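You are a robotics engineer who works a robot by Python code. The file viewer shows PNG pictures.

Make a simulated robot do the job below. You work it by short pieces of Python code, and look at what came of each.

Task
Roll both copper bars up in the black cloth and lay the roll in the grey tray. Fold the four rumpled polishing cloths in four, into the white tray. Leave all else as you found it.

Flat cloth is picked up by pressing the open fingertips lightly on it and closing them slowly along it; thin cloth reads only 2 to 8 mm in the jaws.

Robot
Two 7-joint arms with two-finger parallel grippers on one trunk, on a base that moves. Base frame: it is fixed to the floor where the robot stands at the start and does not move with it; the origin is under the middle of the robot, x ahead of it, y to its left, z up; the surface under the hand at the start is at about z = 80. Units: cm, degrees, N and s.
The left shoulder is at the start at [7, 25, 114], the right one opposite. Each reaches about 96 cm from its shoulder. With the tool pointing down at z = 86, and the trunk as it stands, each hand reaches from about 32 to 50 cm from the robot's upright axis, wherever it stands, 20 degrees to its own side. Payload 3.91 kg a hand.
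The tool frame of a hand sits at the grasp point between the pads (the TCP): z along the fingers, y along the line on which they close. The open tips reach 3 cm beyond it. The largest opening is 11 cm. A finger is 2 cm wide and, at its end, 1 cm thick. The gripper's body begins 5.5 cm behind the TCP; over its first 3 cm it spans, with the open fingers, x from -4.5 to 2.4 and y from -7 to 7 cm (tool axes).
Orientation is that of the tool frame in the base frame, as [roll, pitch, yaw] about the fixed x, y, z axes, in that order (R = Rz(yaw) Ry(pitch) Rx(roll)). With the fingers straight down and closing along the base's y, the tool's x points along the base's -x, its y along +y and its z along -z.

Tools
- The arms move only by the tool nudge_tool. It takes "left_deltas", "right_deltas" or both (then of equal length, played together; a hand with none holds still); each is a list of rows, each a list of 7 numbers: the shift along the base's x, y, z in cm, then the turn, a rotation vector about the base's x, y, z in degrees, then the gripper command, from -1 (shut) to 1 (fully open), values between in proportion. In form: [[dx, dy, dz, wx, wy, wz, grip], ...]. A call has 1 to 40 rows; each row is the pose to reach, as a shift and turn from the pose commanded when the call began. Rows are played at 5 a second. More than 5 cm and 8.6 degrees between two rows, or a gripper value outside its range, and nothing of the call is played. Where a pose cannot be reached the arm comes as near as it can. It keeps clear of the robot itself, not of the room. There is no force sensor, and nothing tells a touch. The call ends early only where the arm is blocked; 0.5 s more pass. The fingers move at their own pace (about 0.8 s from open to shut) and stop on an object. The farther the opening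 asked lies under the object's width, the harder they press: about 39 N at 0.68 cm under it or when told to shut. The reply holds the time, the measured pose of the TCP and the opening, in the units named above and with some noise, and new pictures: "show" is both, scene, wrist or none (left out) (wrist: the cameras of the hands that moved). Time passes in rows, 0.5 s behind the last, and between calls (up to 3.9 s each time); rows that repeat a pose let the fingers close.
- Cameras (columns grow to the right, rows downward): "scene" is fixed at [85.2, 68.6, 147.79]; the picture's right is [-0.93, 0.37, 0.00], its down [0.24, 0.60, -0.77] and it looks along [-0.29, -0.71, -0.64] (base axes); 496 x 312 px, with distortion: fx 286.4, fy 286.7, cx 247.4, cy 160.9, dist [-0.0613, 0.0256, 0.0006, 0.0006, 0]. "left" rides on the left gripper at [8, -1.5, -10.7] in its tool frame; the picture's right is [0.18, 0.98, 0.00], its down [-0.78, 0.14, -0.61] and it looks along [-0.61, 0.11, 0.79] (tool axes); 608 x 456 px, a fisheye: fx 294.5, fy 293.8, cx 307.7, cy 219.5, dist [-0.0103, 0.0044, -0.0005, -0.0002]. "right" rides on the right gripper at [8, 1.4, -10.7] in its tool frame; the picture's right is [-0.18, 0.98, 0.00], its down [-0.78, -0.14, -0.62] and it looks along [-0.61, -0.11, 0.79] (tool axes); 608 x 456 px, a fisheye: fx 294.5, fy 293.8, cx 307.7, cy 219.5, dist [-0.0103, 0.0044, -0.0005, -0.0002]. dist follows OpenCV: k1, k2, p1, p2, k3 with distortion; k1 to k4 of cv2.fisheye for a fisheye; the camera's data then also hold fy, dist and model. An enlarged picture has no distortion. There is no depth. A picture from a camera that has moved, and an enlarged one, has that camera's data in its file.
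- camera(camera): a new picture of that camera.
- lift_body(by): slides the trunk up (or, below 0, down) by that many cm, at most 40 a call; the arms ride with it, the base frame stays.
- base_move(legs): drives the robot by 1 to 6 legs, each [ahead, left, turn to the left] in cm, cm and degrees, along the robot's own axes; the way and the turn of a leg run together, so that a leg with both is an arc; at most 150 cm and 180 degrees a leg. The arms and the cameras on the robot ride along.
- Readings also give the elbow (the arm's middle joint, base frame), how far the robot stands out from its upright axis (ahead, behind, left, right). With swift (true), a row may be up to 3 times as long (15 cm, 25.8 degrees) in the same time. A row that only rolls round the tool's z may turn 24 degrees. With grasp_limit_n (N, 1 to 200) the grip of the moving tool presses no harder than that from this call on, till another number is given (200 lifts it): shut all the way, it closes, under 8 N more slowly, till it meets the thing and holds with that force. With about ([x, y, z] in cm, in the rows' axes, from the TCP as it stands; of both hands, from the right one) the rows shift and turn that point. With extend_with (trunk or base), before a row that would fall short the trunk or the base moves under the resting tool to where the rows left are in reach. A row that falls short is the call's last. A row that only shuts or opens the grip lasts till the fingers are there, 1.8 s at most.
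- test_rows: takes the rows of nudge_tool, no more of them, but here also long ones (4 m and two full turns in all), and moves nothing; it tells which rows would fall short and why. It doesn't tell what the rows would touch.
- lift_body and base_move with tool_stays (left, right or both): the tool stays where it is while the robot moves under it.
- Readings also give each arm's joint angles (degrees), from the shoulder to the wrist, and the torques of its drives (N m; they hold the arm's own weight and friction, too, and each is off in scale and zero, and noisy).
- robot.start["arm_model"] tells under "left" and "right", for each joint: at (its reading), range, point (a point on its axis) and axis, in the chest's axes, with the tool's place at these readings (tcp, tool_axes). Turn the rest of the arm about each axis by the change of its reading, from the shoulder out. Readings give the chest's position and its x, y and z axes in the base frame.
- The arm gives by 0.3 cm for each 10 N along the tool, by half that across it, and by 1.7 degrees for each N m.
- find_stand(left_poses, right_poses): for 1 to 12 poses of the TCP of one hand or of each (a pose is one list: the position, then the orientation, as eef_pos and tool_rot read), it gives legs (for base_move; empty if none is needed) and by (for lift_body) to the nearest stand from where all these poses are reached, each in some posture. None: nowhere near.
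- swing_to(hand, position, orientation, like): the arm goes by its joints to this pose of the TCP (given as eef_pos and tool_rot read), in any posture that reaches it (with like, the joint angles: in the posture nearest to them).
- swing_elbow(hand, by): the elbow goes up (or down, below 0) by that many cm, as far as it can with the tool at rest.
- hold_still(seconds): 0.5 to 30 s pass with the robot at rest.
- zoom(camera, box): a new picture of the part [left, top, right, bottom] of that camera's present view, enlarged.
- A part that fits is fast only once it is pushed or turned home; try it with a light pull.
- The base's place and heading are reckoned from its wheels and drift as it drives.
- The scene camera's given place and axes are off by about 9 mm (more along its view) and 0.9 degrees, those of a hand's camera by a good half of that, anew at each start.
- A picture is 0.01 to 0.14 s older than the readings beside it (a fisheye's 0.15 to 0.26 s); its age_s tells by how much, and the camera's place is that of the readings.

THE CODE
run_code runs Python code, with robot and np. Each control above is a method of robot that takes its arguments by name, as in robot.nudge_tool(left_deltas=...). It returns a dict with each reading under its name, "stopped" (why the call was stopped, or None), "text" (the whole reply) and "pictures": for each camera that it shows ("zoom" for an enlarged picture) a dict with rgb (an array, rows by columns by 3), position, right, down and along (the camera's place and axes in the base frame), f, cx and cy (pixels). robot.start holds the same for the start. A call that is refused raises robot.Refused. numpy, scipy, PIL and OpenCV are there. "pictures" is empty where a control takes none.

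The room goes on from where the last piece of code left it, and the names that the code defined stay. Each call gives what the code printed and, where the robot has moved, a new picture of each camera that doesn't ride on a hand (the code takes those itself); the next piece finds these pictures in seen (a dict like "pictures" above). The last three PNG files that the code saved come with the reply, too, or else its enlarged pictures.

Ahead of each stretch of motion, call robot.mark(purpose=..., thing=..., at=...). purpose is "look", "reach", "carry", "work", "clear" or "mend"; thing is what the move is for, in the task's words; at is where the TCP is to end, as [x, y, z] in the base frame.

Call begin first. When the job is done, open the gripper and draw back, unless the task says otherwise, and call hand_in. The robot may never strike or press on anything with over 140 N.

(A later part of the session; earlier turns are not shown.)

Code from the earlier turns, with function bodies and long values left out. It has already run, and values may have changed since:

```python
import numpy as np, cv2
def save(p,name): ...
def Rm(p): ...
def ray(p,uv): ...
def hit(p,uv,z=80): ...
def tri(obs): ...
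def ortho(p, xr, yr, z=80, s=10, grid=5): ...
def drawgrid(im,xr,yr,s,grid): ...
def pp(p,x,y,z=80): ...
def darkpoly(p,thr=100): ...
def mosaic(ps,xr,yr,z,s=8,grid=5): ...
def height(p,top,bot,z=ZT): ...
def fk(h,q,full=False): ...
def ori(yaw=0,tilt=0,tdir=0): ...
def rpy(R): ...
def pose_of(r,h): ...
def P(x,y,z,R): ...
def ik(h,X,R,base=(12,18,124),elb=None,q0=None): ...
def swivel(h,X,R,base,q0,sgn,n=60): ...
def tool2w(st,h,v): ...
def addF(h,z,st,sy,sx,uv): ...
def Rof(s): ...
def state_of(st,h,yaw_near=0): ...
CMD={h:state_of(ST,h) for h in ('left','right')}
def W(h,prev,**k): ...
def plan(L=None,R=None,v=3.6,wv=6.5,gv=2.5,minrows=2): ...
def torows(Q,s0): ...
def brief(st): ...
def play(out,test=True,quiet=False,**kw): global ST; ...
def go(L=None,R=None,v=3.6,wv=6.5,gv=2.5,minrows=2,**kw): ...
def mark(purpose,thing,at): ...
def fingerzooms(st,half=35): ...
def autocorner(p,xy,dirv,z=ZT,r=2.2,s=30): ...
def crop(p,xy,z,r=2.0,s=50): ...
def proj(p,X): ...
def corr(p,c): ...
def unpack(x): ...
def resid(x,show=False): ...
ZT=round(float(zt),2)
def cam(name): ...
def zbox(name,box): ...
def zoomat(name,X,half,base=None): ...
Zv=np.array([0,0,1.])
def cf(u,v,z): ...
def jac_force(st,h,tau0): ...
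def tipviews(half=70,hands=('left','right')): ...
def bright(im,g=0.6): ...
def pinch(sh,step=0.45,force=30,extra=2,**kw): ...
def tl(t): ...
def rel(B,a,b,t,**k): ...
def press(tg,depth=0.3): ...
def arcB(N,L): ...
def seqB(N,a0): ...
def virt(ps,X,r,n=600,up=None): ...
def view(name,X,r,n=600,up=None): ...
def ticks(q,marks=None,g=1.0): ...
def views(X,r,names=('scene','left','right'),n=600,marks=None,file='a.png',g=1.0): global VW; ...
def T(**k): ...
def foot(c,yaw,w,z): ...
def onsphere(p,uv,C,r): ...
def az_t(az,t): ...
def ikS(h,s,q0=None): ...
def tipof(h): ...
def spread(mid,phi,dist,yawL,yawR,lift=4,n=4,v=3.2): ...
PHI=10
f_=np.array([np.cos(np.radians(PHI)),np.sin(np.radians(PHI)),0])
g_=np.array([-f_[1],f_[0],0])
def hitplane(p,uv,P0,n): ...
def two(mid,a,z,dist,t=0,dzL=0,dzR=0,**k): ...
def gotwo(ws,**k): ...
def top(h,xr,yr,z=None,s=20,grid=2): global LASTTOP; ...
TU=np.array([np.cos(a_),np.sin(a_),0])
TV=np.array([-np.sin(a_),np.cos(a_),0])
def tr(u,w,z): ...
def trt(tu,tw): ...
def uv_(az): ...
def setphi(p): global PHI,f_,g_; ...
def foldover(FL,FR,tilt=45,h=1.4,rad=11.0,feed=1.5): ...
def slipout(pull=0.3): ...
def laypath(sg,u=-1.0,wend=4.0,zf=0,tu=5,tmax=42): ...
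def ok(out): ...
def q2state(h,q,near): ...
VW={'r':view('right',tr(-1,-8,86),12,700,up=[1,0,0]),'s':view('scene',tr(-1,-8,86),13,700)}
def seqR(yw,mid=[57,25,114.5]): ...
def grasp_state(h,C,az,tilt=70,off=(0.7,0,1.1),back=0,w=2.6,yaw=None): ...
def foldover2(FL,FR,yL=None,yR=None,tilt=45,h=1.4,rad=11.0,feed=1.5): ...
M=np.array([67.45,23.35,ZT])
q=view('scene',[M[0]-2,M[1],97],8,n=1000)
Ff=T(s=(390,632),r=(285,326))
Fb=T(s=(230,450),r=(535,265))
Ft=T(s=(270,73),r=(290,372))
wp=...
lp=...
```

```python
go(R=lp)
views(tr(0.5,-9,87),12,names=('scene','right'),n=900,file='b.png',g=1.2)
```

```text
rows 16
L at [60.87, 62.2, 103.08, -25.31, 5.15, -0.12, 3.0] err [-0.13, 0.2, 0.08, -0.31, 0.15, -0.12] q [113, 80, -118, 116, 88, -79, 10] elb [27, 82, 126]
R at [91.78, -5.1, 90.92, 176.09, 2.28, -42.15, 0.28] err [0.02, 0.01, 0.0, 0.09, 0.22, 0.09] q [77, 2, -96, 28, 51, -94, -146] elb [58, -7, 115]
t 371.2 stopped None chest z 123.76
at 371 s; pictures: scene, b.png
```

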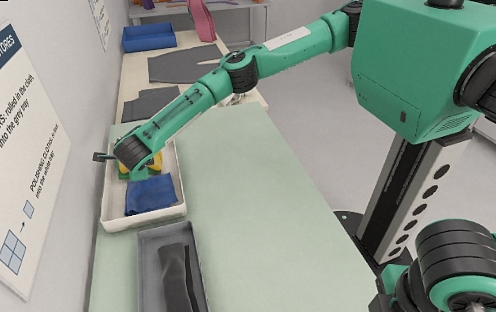

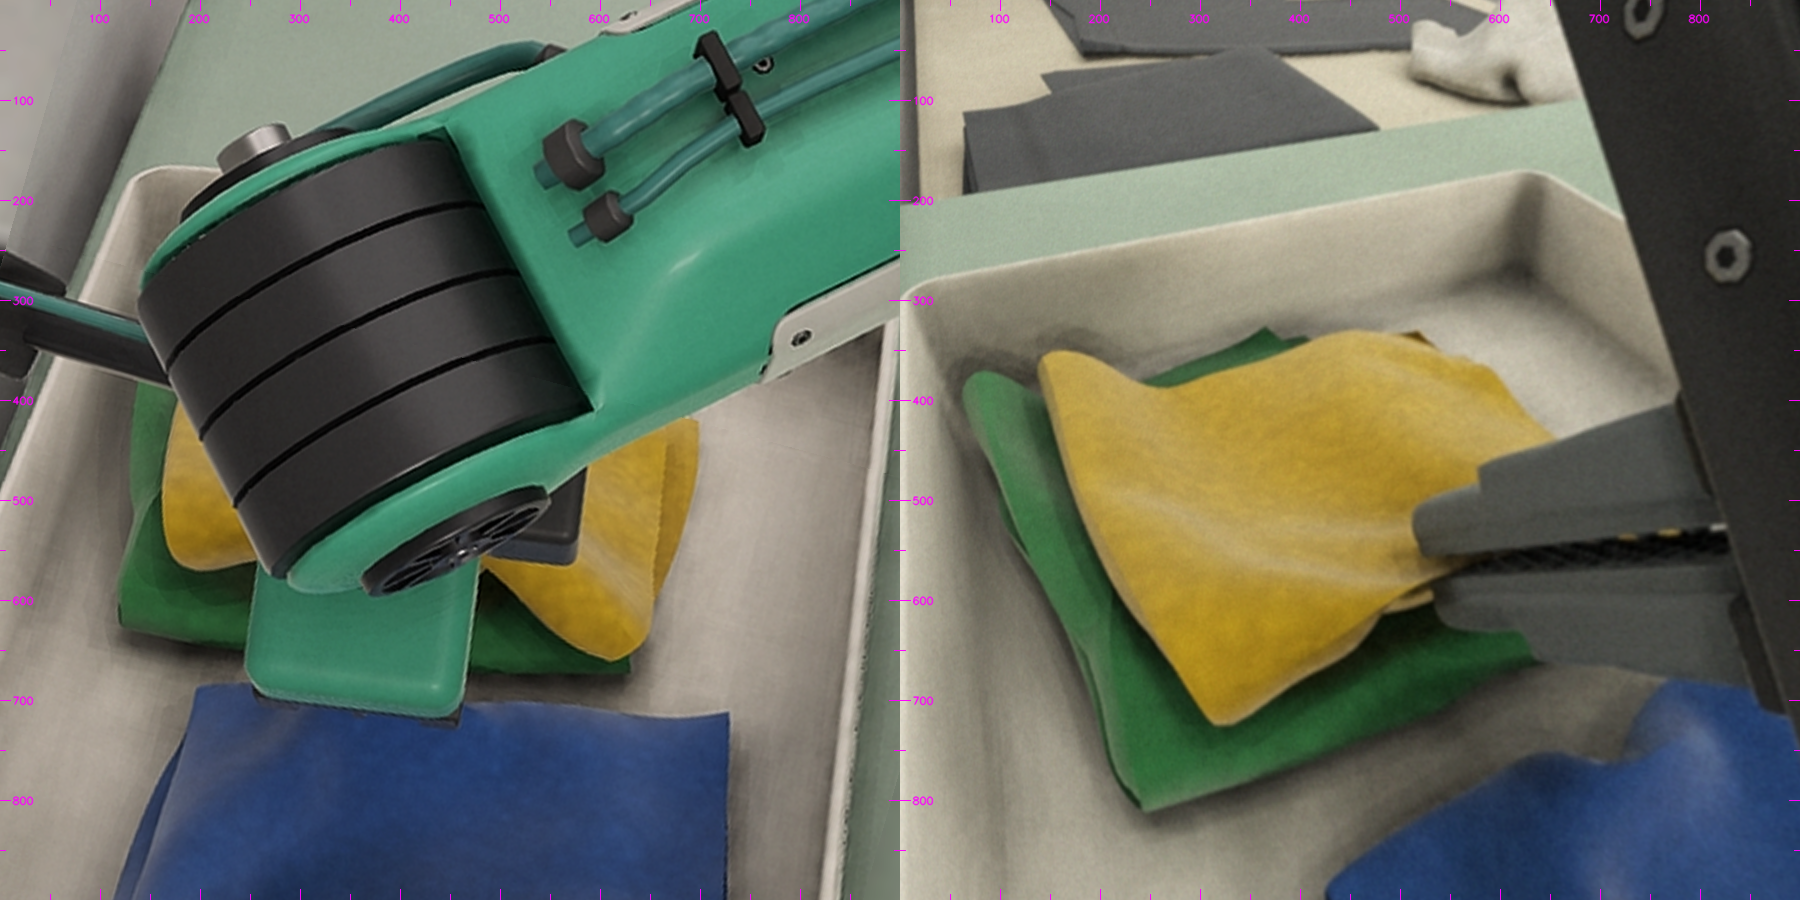

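```python
t=tipof('right')
WAITR=dict(p=[60,-4,104],yaw=90,tx=0,ty=45,w=4)
mark('clear','yellow polishing cloth',[86,0,101])
wp=[dict(tip=t-0.45*Zv+0.2*TV,w=1.6,n=3),dict(tip=t+3.6*TV+0.3*Zv,v=1.3),dict(tip=t+4.6*TV+4.5*Zv-1*TU,**trt(5,-32),v=2),dict(p=[80,0,102],yaw=145,tx=0,ty=-2,w=3),WAITR]
print(ok(plan(R=wp)))
go(R=wp,wv=7.5)
save(ticks(view('scene',[91,-5,86.5],17,n=900),g=1.2),'a.png')
views([74,63,86],16,names=('left','right'),n=900,file='b.png',g=1.1)
```

```text
every row is in reach
rows 27
L at [60.87, 62.15, 103.1, -25.31, 5.15, -0.12, 3.0] err [-0.13, 0.15, 0.1, -0.31, 0.15, -0.12] q [113, 80, -118, 116, 88, -79, 10] elb [28, 81, 126]
R at [60.0, -3.99, 103.96, 90.1, -0.08, 45.0, 4.0] err [0.0, 0.01, -0.04, 0.1, -0.08, -0.0] q [44, 63, -45, 119, 106, -69, -47] elb [33, -43, 111]
t 378.2 stopped None chest z 123.69
at 378 s; pictures: scene, a.png, b.png
```

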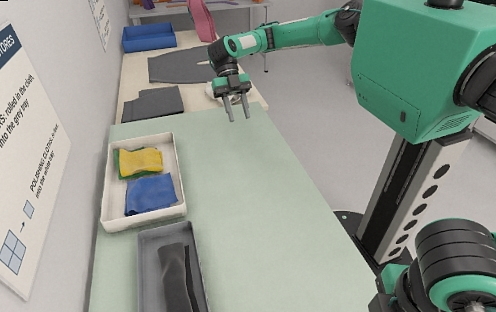

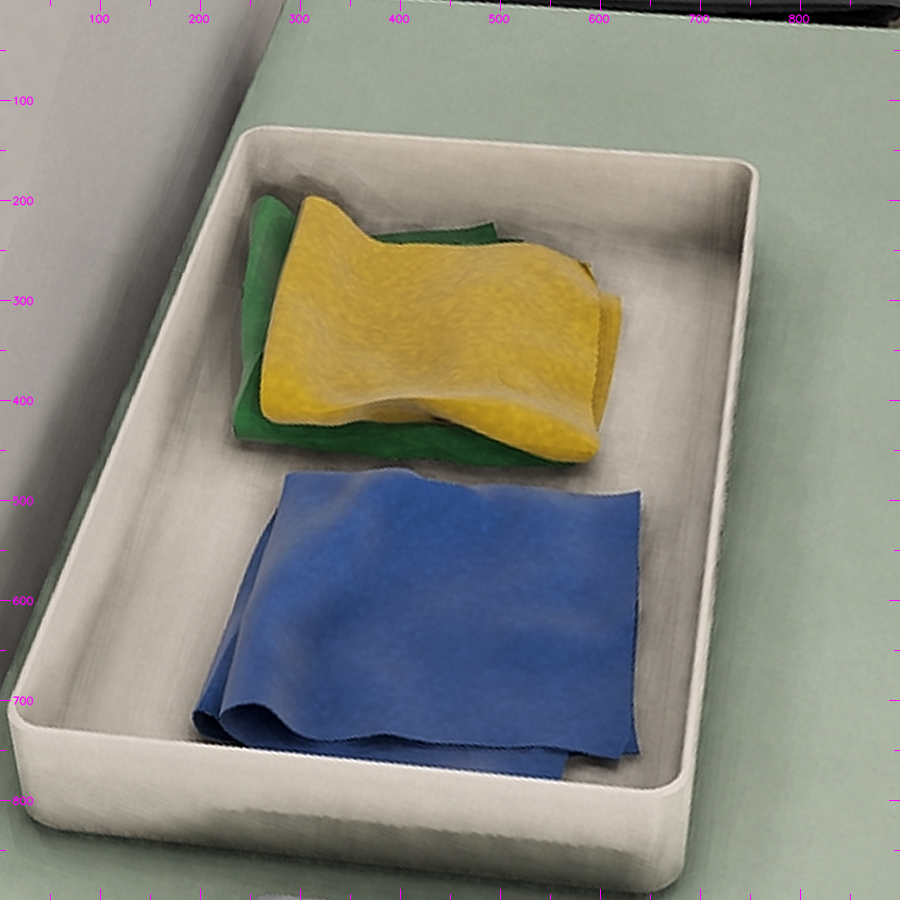

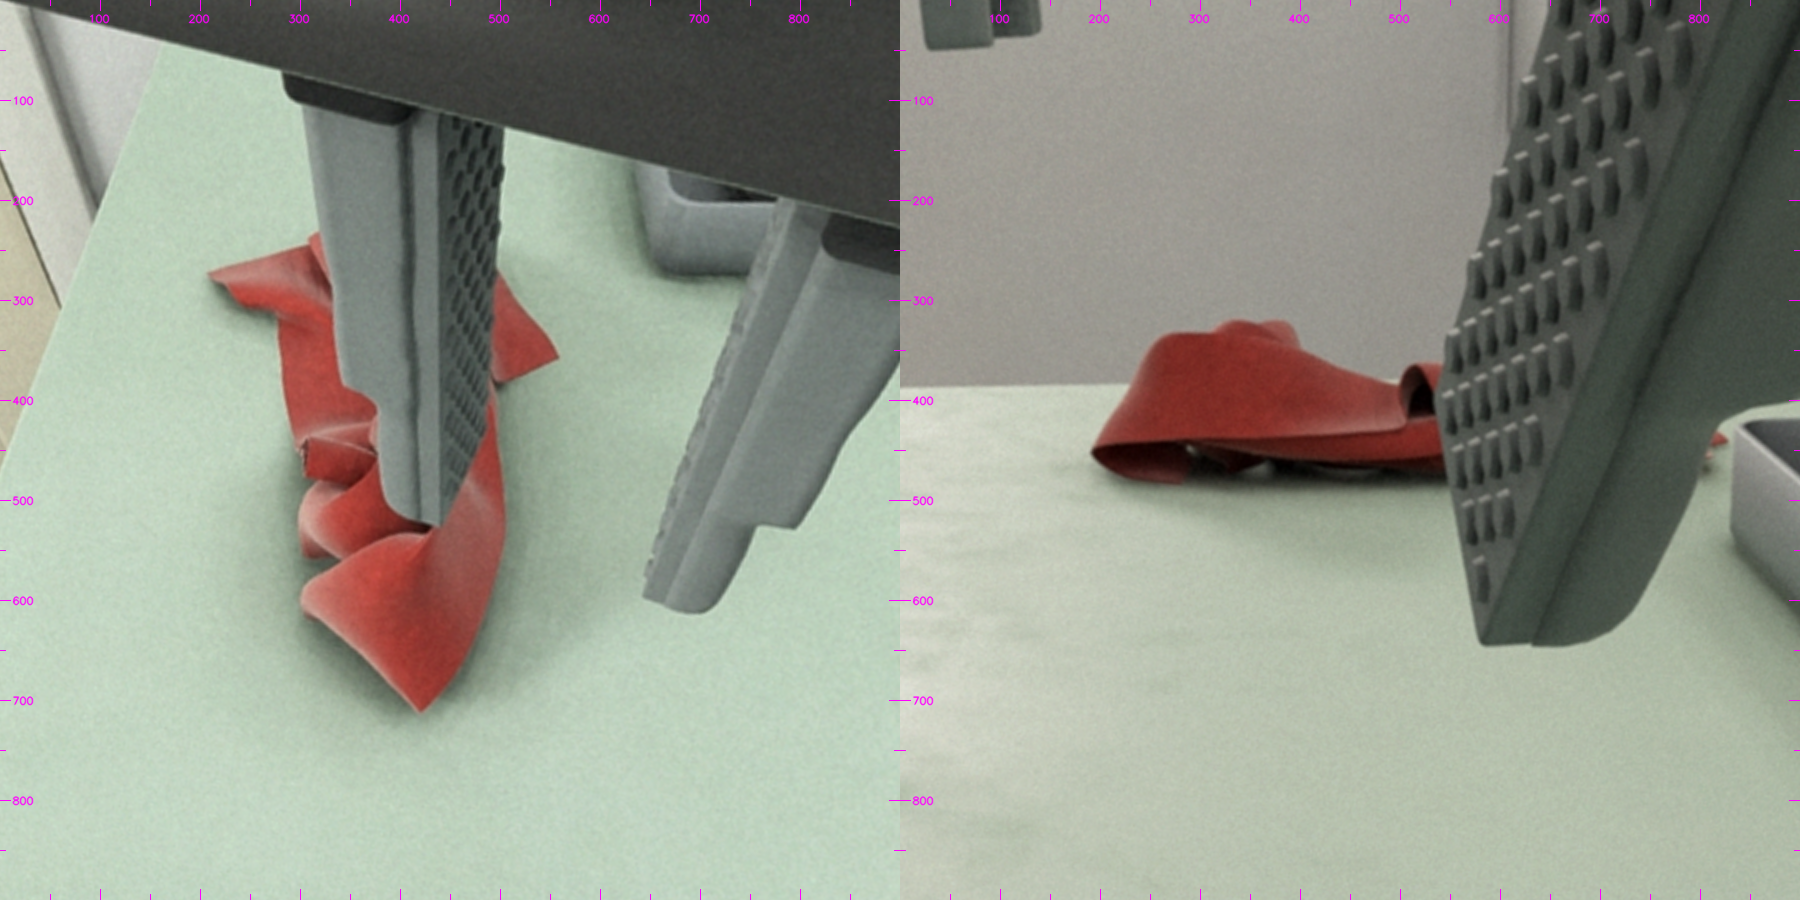

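```python
K=hit(VW['l'],(559,357),ZT+0.1); print(K); b=uv_(70)
mark('reach','red polishing cloth',[*(K+0.4*b)[:2],92.5])
go(L=[dict(p=[74,59,99.5],yaw=-21,tx=2,ty=1),dict(p=[*(K+0.4*b)[:2],92.5],yaw=-20,**az_t(70,1.5),v=2.5)])
views(K+b*1.5,5.5,names=('left','right'),n=900,file='b.png',marks={'K':K,**foot(K+1.15*b,-20,3.0,ZT+0.1)},g=1.1)
a=top('left',(72,92),(52,76),s=36); save(a,'a.png')
```

```text
[79.28345162 58.28298257 85.06      ]
rows 9
L at [79.29, 58.76, 92.52, -20.1, 0.26, 1.29, 3.0] err [-0.13, 0.1, 0.02, -0.1, -0.25, -0.12] q [94, 49, -115, 76, 97, -69, 6] elb [47, 71, 125]
R at [59.97, -4.03, 103.99, 90.2, -0.16, 45.0, 4.0] err [-0.03, -0.03, -0.01, 0.2, -0.16, -0.0] q [44, 64, -46, 119, 106, -68, -47] elb [33, -43, 111]
t 380.5 stopped None chest z 123.87
at 380 s; pictures: scene, b.png, a.png
```

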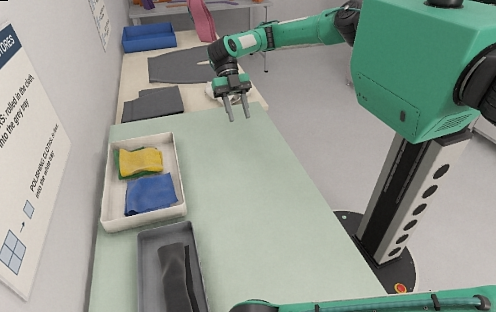

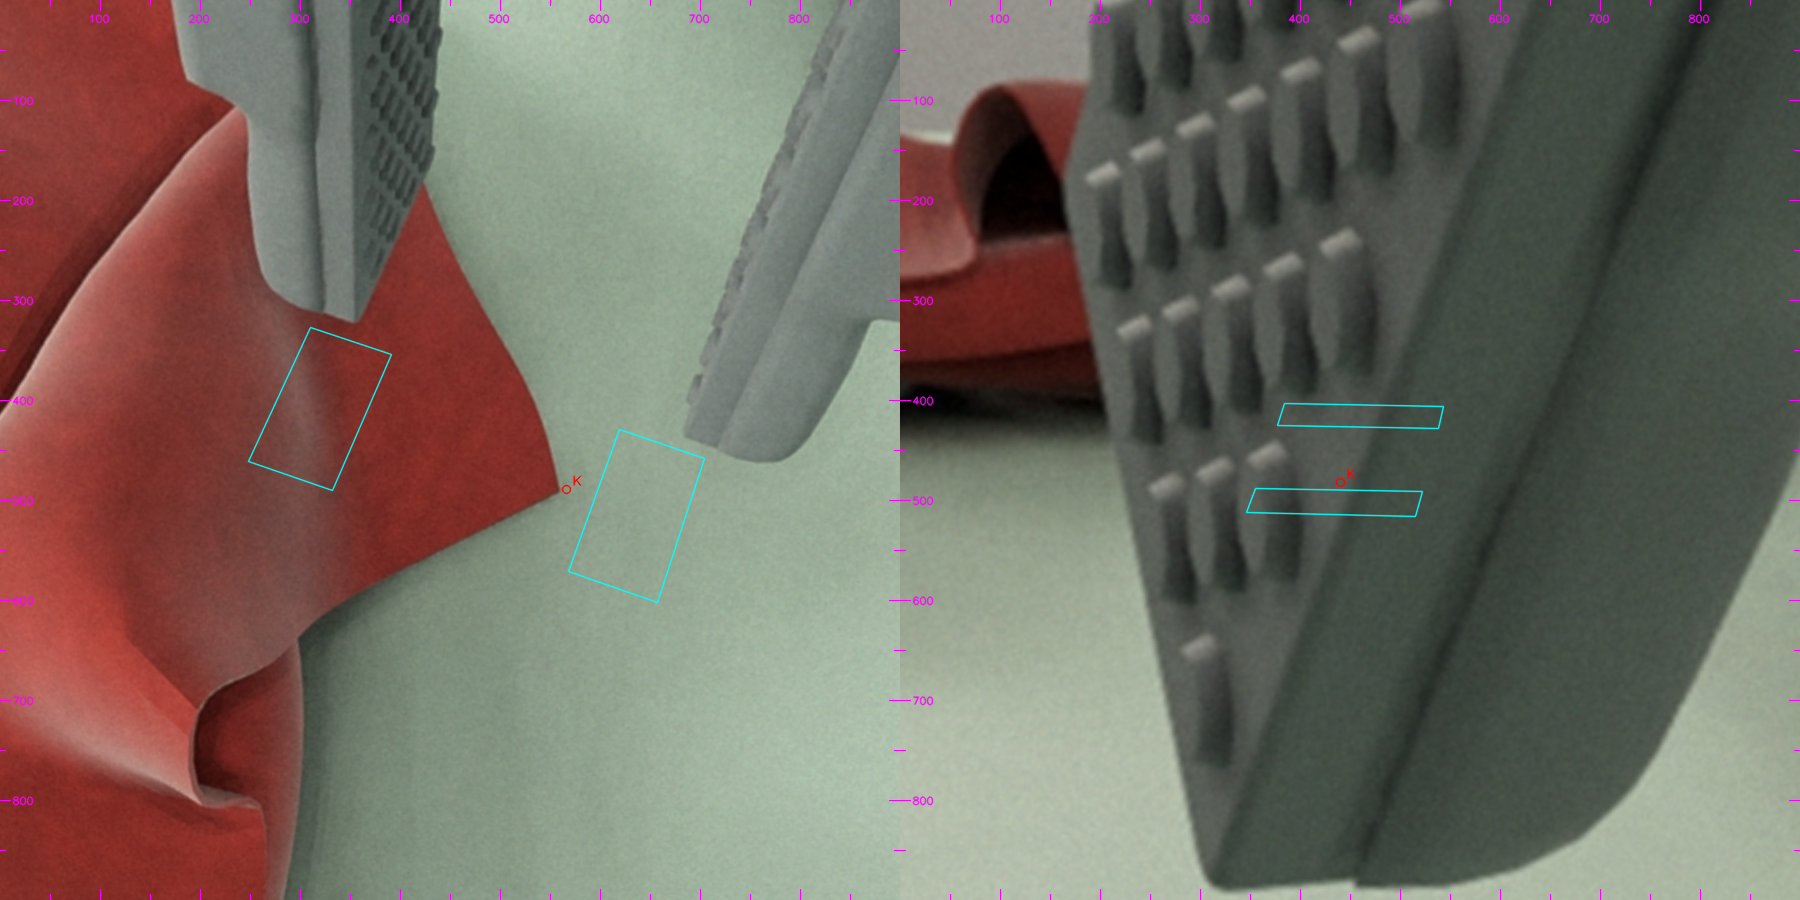

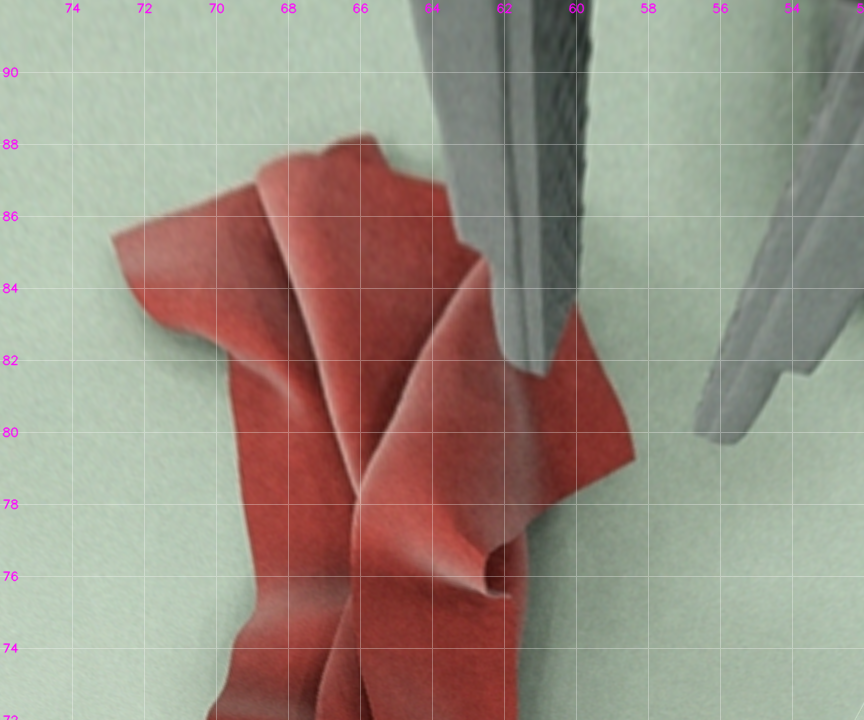

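```python
K2=hit(VW['l'],(560,492),ZT+0.1); print(K2); b=uv_(68)
c=K2+0.98*b; c0=K2+0.35*b
mark('reach','red polishing cloth',[c[0],c[1],87.6])
go(L=[dict(p=[c0[0],c0[1],88.9],yaw=-22,w=2.7,**az_t(68,2.2),v=1.6),dict(p=[c[0],c[1],88.15],v=0.7),dict(z=87.57,v=0.5)])
views(K+b*1.0,3.5,names=('left',),n=900,file='b.png',g=1.15)
```

```text
[79.24937274 58.36200712 85.06      ]
rows 7
L at [79.55, 59.39, 87.88, -22.1, 1.01, 1.96, 2.72] err [-0.07, 0.12, 0.31, -0.1, 0.19, -0.08] q [90, 47, -118, 73, 96, -64, 3] elb [47, 71, 123]
R at [59.94, -4.12, 103.99, 90.16, -0.05, 45.0, 4.0] err [-0.06, -0.12, -0.01, 0.16, -0.05, 0.0] q [45, 64, -45, 119, 106, -68, -47] elb [33, -43, 111]
t 382.1 stopped None chest z 123.66
at 382 s; pictures: scene, b.png
```

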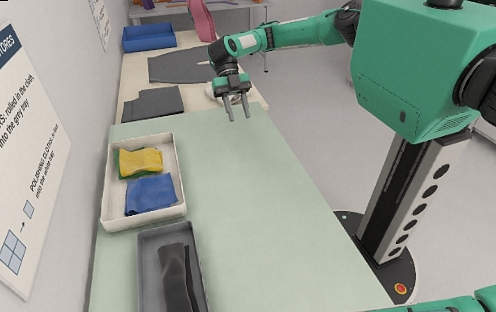

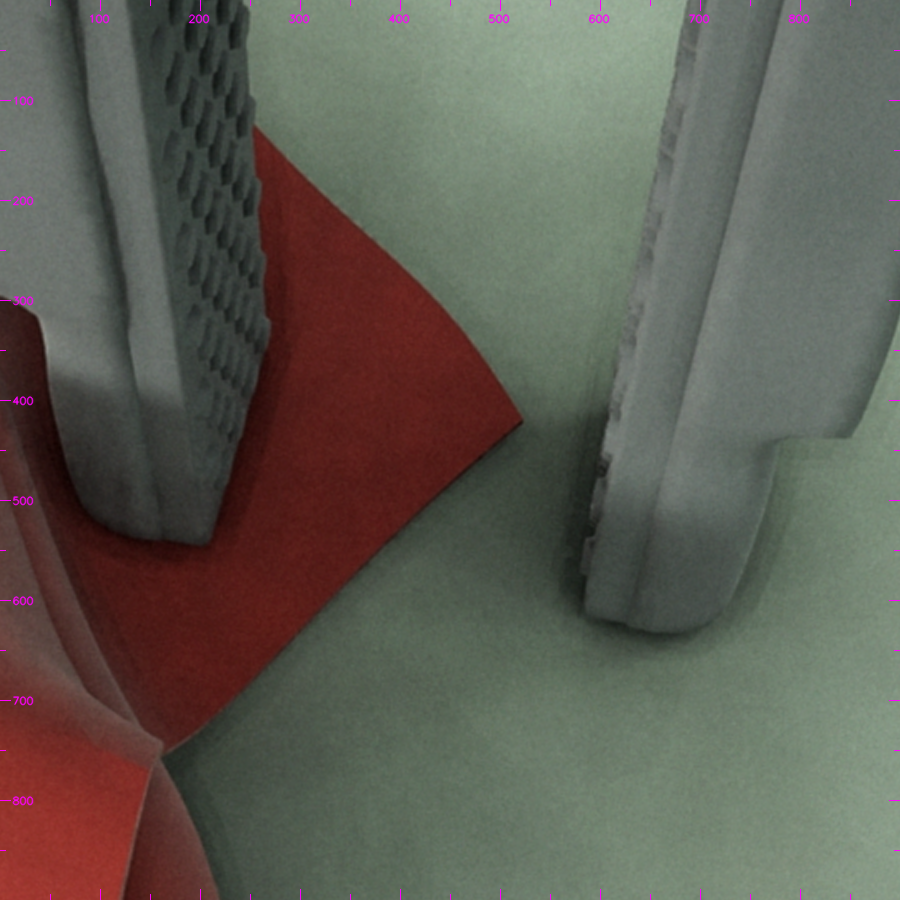

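```python
pinch({'left':1.25*b},step=0.4)
views(K+b*2.2+Zv*0.5,3.5,names=('left',),n=800,file='b.png',g=1.3)
```

```text
rows 8
L at [80.03, 60.43, 87.93, -22.1, 1.01, 1.96, 0.16] err [-0.05, 0.0, 0.36, -0.1, 0.19, -0.08] q [90, 47, -117, 71, 97, -64, 1] elb [47, 70, 123]
R at [59.95, -4.12, 103.98, 90.16, -0.05, 45.0, 4.0] err [-0.05, -0.12, -0.02, 0.16, -0.05, 0.0] q [45, 63, -45, 119, 106, -68, -47] elb [33, -43, 111]
t 383.7 stopped None chest z 123.65
at 384 s; pictures: scene, b.png
```

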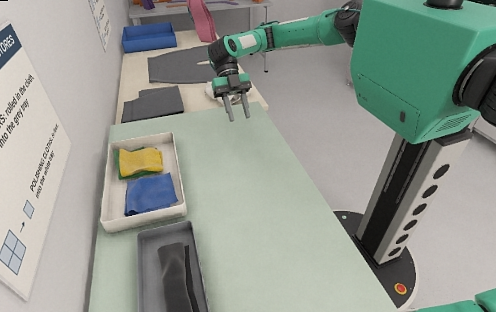

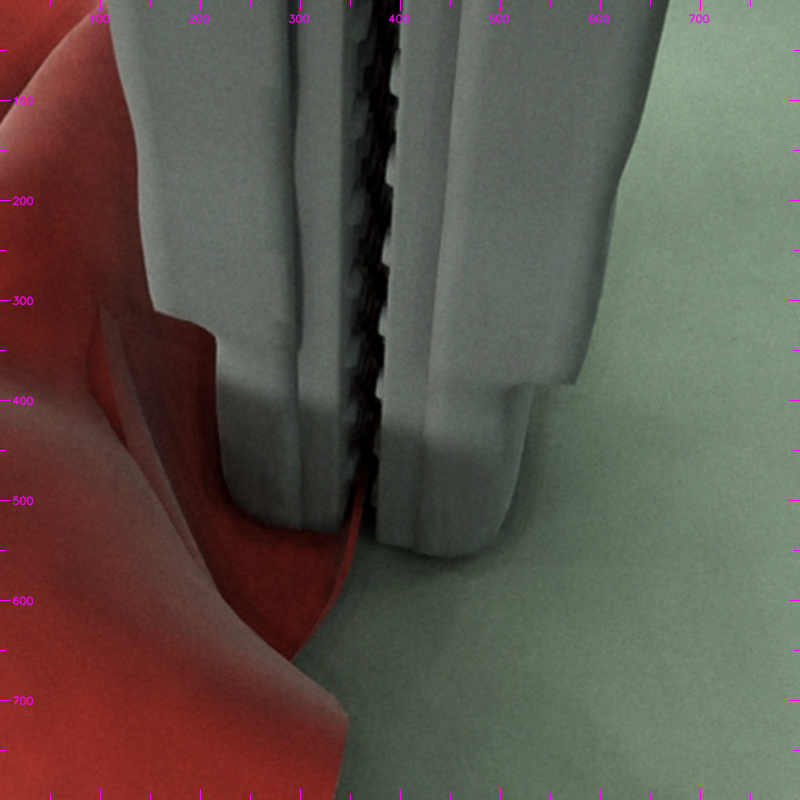

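```python
mark('carry','red polishing cloth',[58,30,130])
wp=[dict(p=[79.3,60.3,93],v=2.2),dict(p=[72,56,107],yaw=-42,tx=0,ty=-3,v=4),dict(p=[63,44,123],yaw=-70,ty=-10,v=4),dict(p=[58.8,34,129.3],yaw=-86,ty=-14,v=3),dict(p=[58,30,130],yaw=-90,ty=-15,v=1.4)]
print(ok(plan(L=wp)))
go(L=wp,grasp_limit_n=39)
ST=robot.hold_still(seconds=1.0)
views([58,29,107],22,names=('scene','right','left'),n=640,file='a.png')
views([58,29,99],11,names=('scene','right','left'),n=640,file='b.png',g=1.2)
```

```text
every row is in reach
rows 21
L at [57.88, 30.16, 130.1, -89.99, 0.1, -15.2, 0.16] err [-0.12, 0.16, 0.1, 0.01, 0.1, -0.2] q [124, 44, -91, 112, 126, -86, -19] elb [44, 69, 141]
R at [59.98, -4.13, 103.96, 90.1, -0.08, 45.0, 4.0] err [-0.02, -0.13, -0.04, 0.1, -0.08, -0.0] q [45, 63, -46, 119, 106, -68, -47] elb [33, -43, 111]
t 388.9 stopped None chest z 123.75
at 395 s; pictures: scene, a.png, b.png
```

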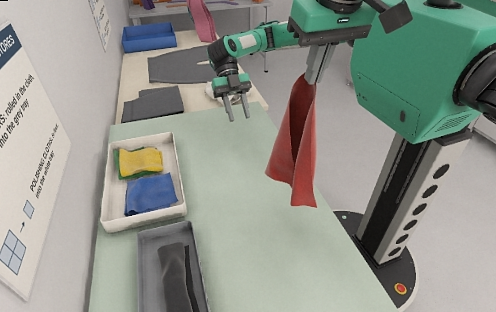

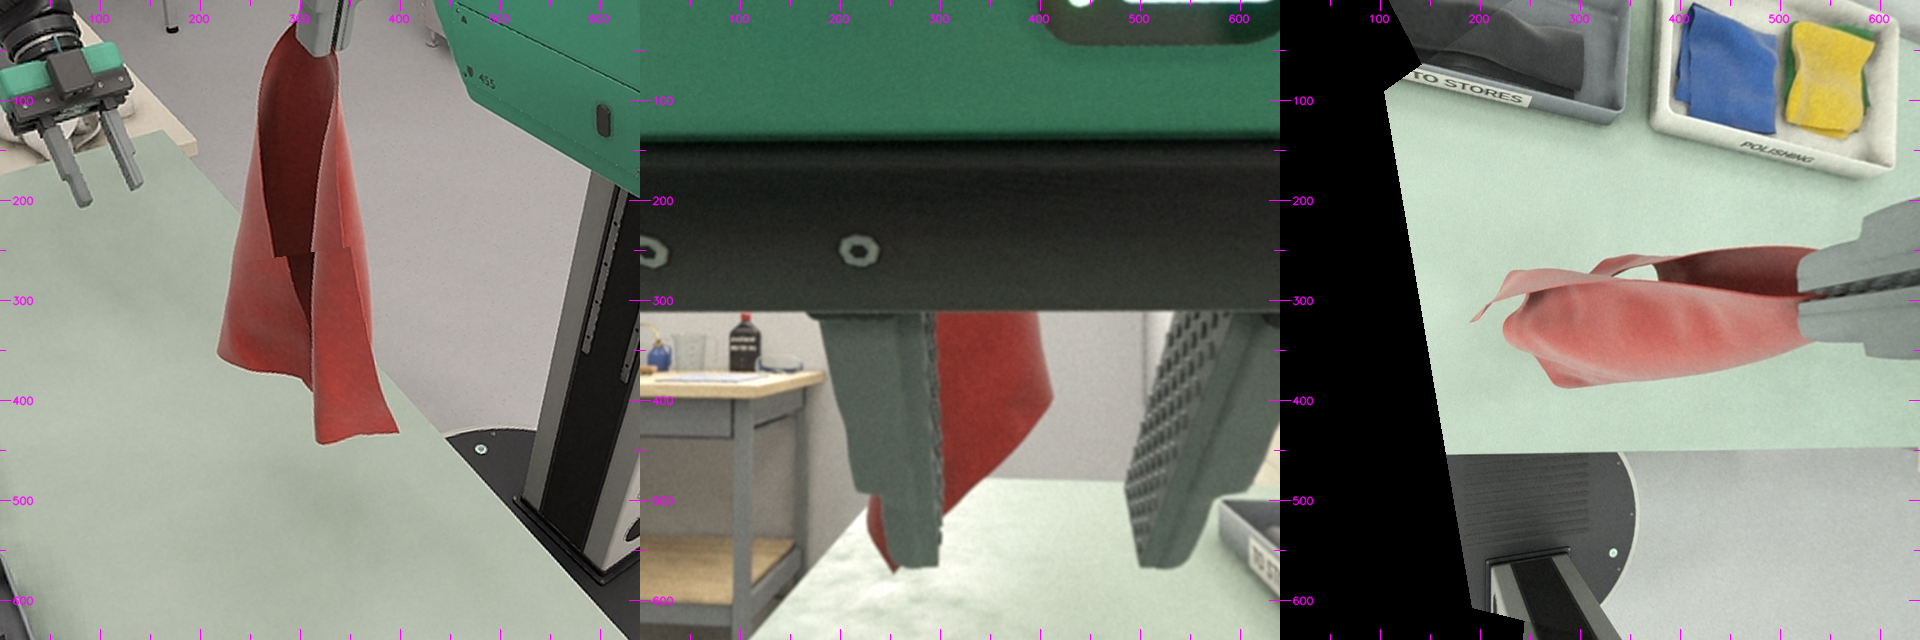

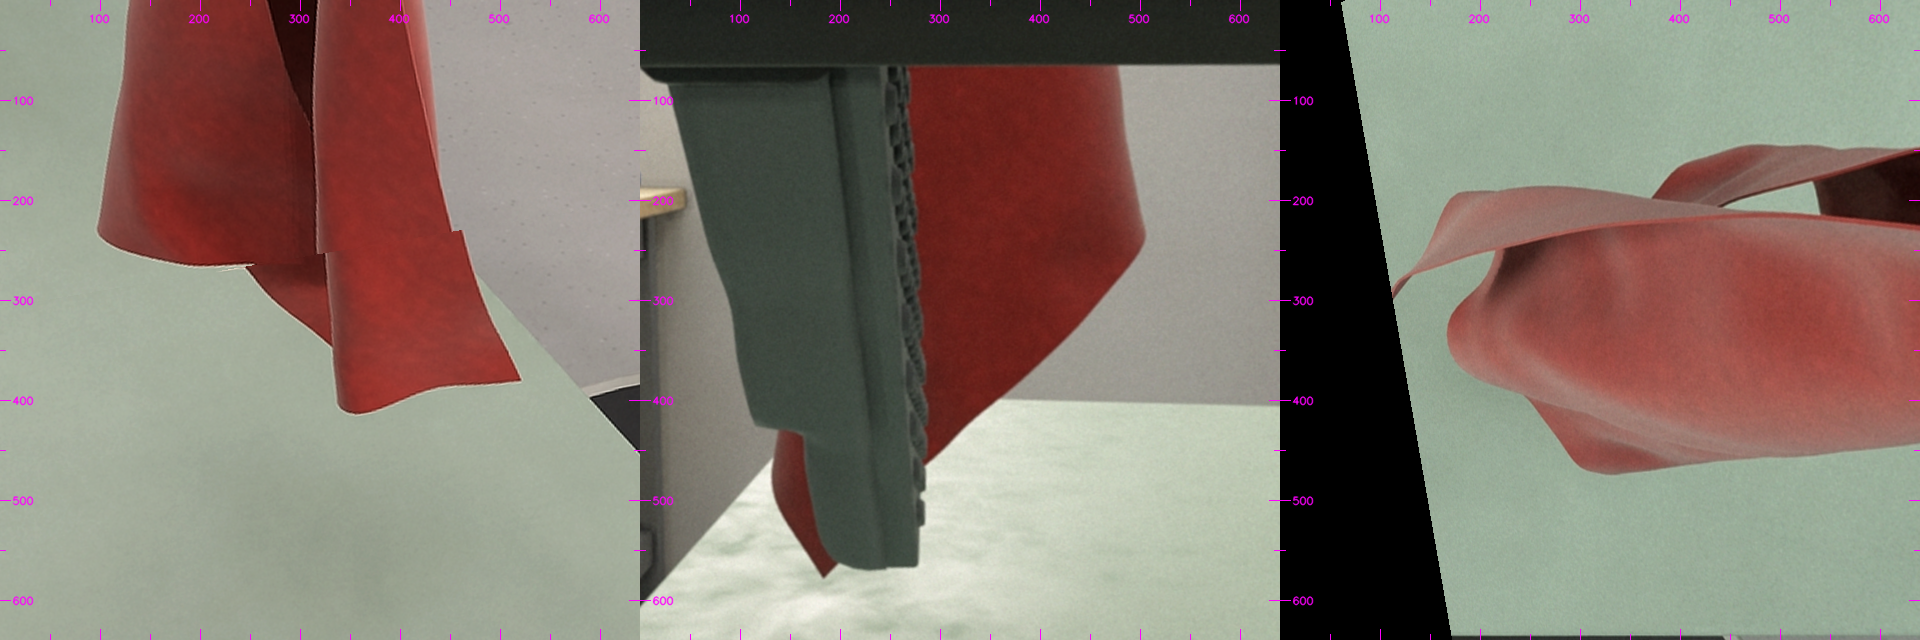

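```python
views([59,35,101],7,names=('scene','left'),n=700,file='b.png',g=1.2)
setphi(0)
def seqL(y1,yw,yw2,mid=[57,25,114.5]):
    L_=[dict(tip=tipof('left'),yaw=y1),dict(tip=two(mid,0,114.5,25.2)[0]['tip'],yaw=yw,tx=0,ty=0)]
    L_+=[two(mid,a,z,25)[0] for a,z in ((.6,112.6),(5.5,109.3),(11.3,103.6),(16.5,98))]
    F=np.array([mid[0],mid[1],84.8])+12*g_+8*f_
    for a,z,t in ((7.3,9.7,13),(3,6.2,29),(0.6,3,42),(0,1.4,45),(-3.8,1.8,45),(-5,5.4,32)): L_.append(dict(tip=F+a*f_+z*Zv,yaw=yw+(yw2-yw)*min(1,t/42) if a>-4 else yw2,**az_t(PHI,t)))
    return L_
for yw,yw2 in ((45,85),(60,85)):
    print(yw,ok(plan(L=seqL(20,yw,yw2))))
    s=CMD['left'].copy(); q=ST['left_joint angles']; o=[]
    for k in seqL(20,yw,yw2):
        s=W('left',s,**k); r=ikS('left',s,q); q=r[0] if isinstance(r,tuple) else r; o.append(int(q[6]))
    print(o)
```

```text
45 every row is in reach
[80, 105, 106, 103, 99, 94, 128, 172, 172, 172, 172, 166]
60 every row is in reach
[80, 118, 119, 116, 112, 108, 138, 172, 172, 172, 172, 166]
at 396 s; pictures: scene, b.png
```

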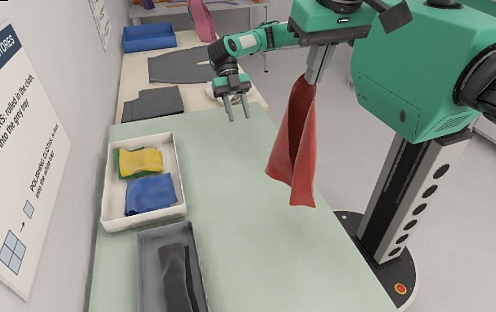

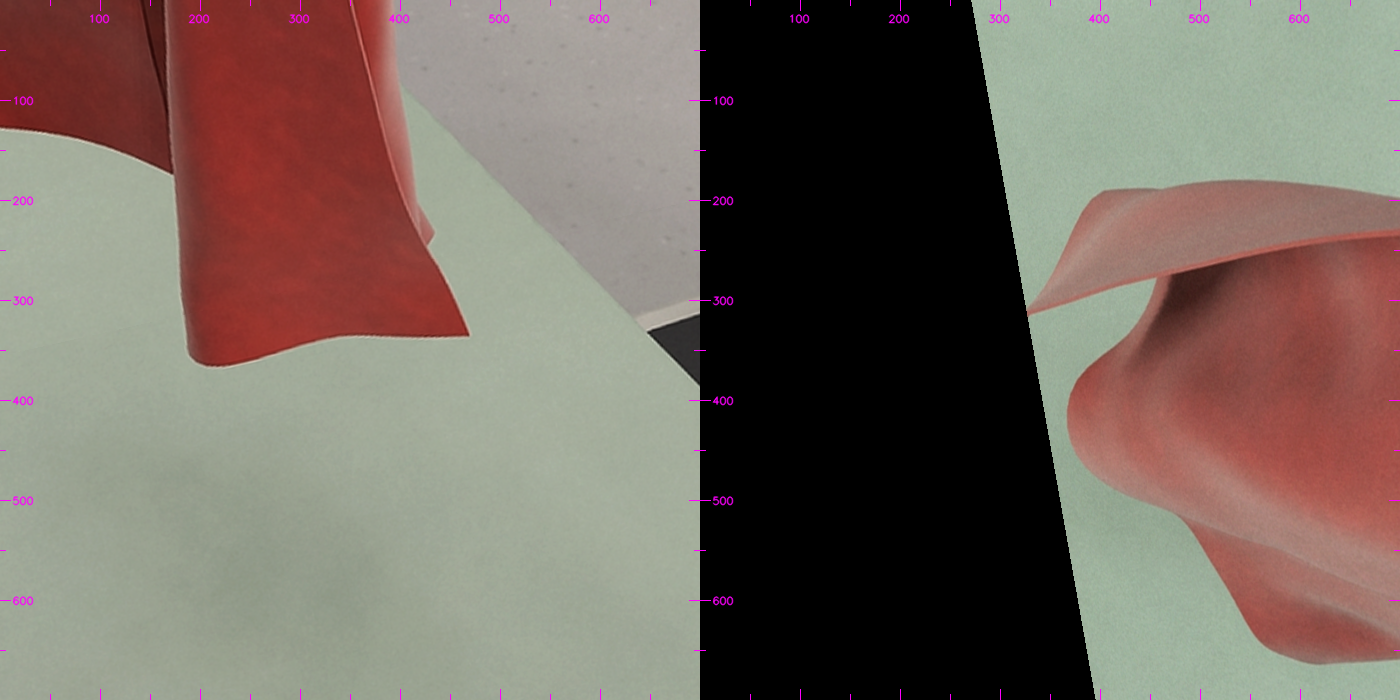

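```python
C=T(s=(470,335),l=(327,316)); t=tipof('left'); print(t,np.linalg.norm(C-t))
for uv in ((420,336),(350,336),(280,352),(215,367),(190,355)): print(hit(VW['s'],uv,C[2]-0.1).round(1))
for uv in ((350,280),(375,235),(403,192),(367,415)): print(hit(VW['l'],uv,C[2]-0.1).round(1))
```

```text
[ 58.77  36.65 103.17] miss [1.15 1.15]
[ 58.          29.22354286 127.10222252] 25.071746916867596
[ 58.9  37.  103.1]
[ 59.9  36.2 103.1]
[ 61.2  35.7 103.1]
[ 62.4  35.2 103.1]
[ 62.6  34.7 103.1]
[ 60.2  35.3 103.1]
[ 61.1  34.8 103.1]
[ 61.9  34.3 103.1]
[ 57.6  35.  103.1]
at 396 s; pictures: none, as the robot has not moved
```

```python
Cexp=np.array([59,27,103])
g1=grasp_state('right',Cexp,80,back=14,w=3.0); print(g1)
mark('reach','red polishing cloth',g1['p'])
t=tipof('left')
k=dict(R=[dict(p=[58,4,106],yaw=85,**az_t(85,58),w=3.5),g1],L=[dict(tip=t+[3.5,0,0],yaw=-38),dict(tip=t+[7,0,0],yaw=15)],wv=6)
print(ok(plan(**k)))
go(**k)
ST=robot.hold_still(seconds=1.5)
views([61,28,102],10,names=('scene','right','left'),n=640,file='b.png',g=1.2)
```

```text
{'p': array([ 56.57761756,  13.26198653, 108.822289  ]), 'w': 3.0, 'yaw': 80, 'tx': np.float64(12.155372436685129), 'ty': np.float64(68.93654271085457)}
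every row is in reach
rows 19
L at [64.95, 30.14, 130.06, 14.85, 0.17, -14.83, 0.16] err [-0.05, 0.14, 0.06, -0.15, 0.17, 0.17] q [135, 37, -112, 101, 133, -79, 71] elb [43, 65, 146]
R at [56.57, 13.17, 108.76, 79.84, 12.31, 69.21, 3.04] err [-0.01, -0.09, -0.06, -0.16, 0.16, 0.28] q [41, 48, -49, 132, 84, -42, -18] elb [38, -36, 103]
t 400.2 stopped None chest z 123.73
at 403 s; pictures: scene, b.png
```

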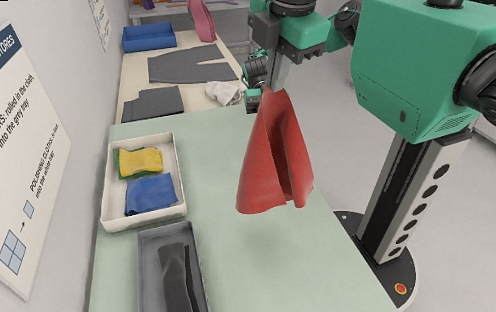

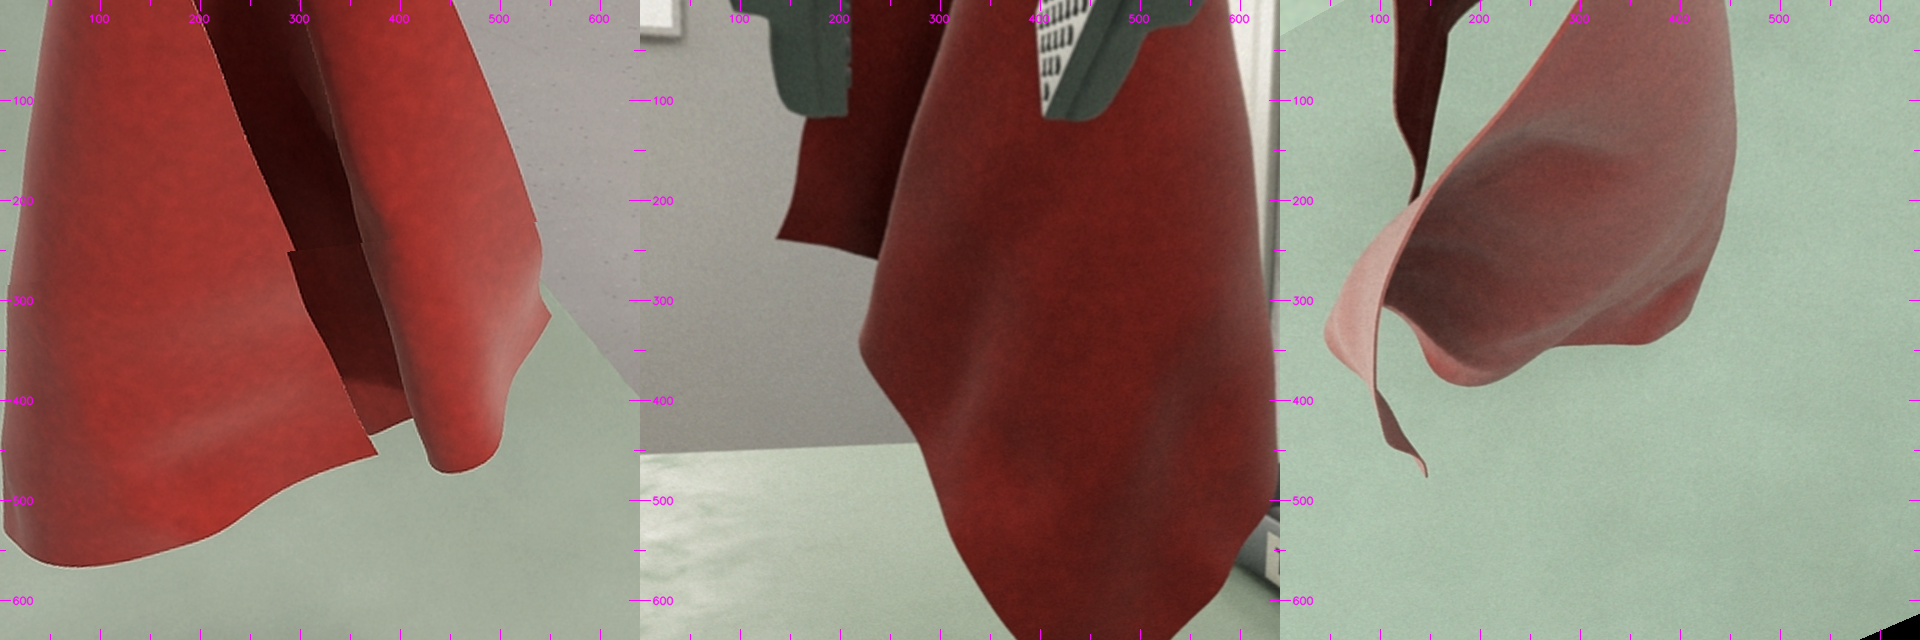

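```python
C=T(s=(551,316),r=(137,238),l=(147,476)); t=tipof('left'); print(t,np.linalg.norm(C-t))
for uv in ((108,443),(95,390),(45,335)): print('flap',hit(VW['l'],uv,C[2]-0.2).round(1))
for uv,z in (((190,385),100),((400,325),95),((400,325),100),((450,150),103)): print('body',hit(VW['l'],uv,z).round(1))
print(T(r=(218,345),l=(190,385)))
```

```text
[ 56.12  33.22 104.34] miss [0.16 0.22 0.19]
[ 65.          29.22354286 127.10222252] 24.761653078351458
flap [ 57.2  34.3 104.1]
flap [ 58.7  34.7 104.1]
flap [ 60.3  36.1 104.1]
body [ 59.   32.2 100. ]
body [61.4 24.7 95. ]
body [ 61.   25.3 100. ]
body [ 66.2  24.  103. ]
[ 58.77  32.15 100.74] miss [0.24 0.24]
[ 58.77387011  32.14694111 100.74379918]
at 403 s; pictures: none, as the robot has not moved
```

```python
t=tipof('left')
mark('work','red polishing cloth',[68,30,130])
go(L=[dict(tip=t+[3,0,0],yaw=57,n=11)],wv=4)
ST=robot.hold_still(seconds=1.5)
views([60,27.5,103],8,names=('scene','right','left'),n=640,file='b.png',g=1.3)
```

```text
rows 13
L at [67.89, 30.18, 130.1, 56.98, -0.09, -14.78, 0.16] err [-0.11, 0.18, 0.1, -0.02, -0.09, 0.22] q [136, 34, -118, 95, 136, -78, 108] elb [43, 63, 148]
R at [56.58, 13.15, 108.77, 79.87, 12.32, 69.21, 3.04] err [0.0, -0.11, -0.05, -0.13, 0.17, 0.28] q [40, 48, -49, 132, 84, -42, -18] elb [38, -36, 103]
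t 405.8 stopped None chest z 123.8
at 408 s; pictures: scene, b.png
```

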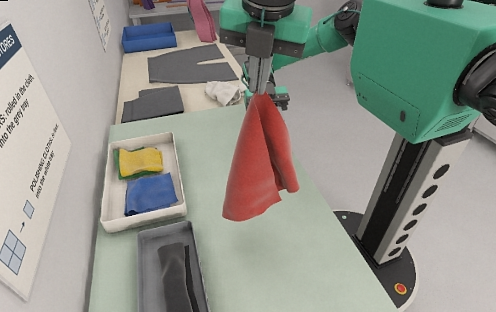

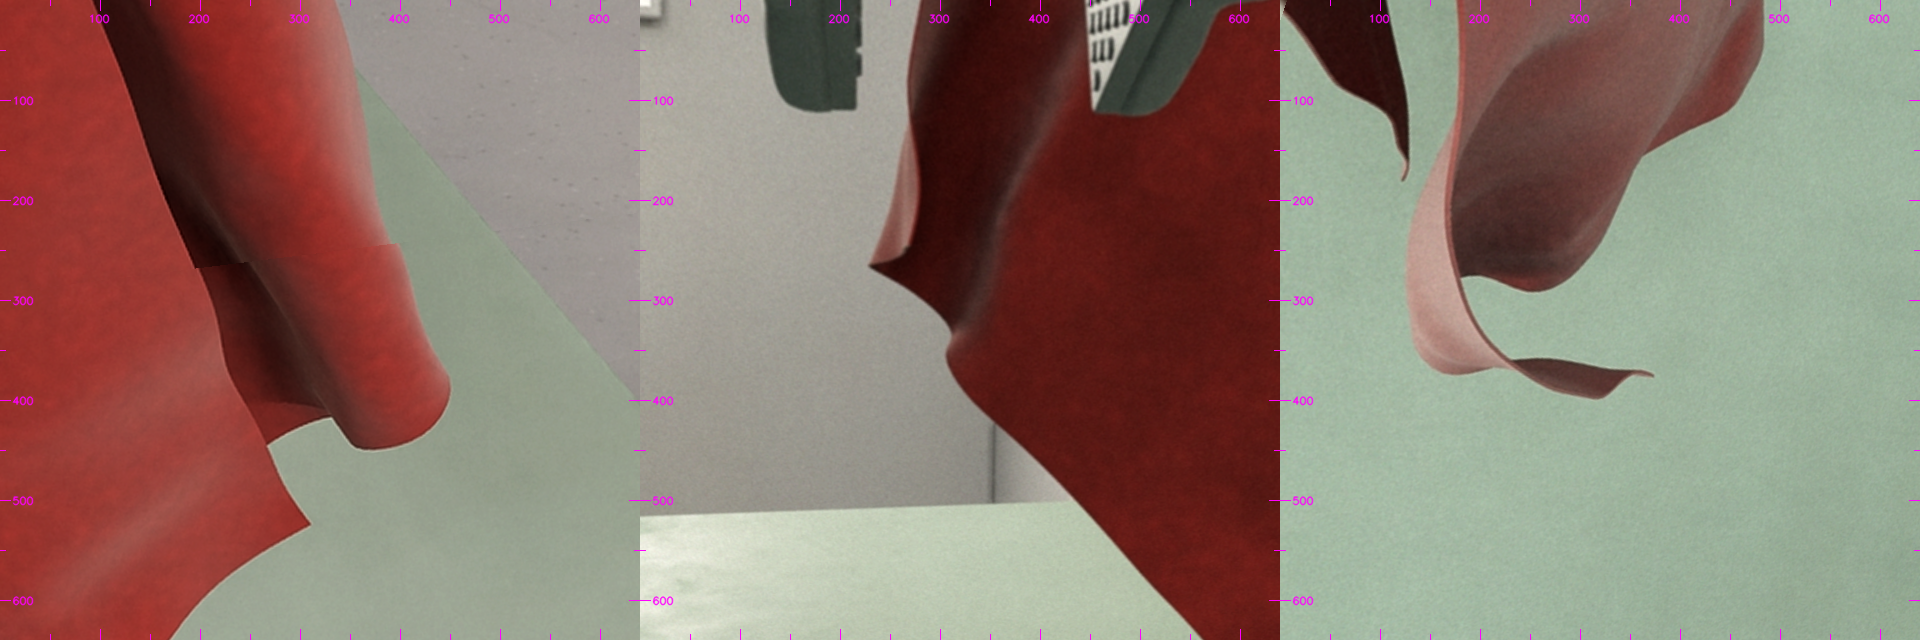

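```python
C=T(r=(268,247),l=(374,376)); t=tipof('left'); print(t,np.linalg.norm(C-t))
print(T(r=(229,266),l=(170,374)))
ims=[]
for i in range(4):
    ims.append(ticks(view('left',C,3,n=400),{'C':C},g=1.3))
ims2=[ticks(view('right',C,3,n=400),{'C':C},g=1.6) for i in range(4)]
save(np.vstack([np.hstack(ims),np.hstack(ims2)]),'a.png')
```

```text
[ 58.63  26.18 104.81] miss [0.25 0.25]
[ 68.          29.22354286 127.10222252] 24.370829963419784
[ 58.59  31.16 104.21] miss [0.21 0.21]
[ 58.58875964  31.15716449 104.20819167]
at 408 s; pictures: a.png
```

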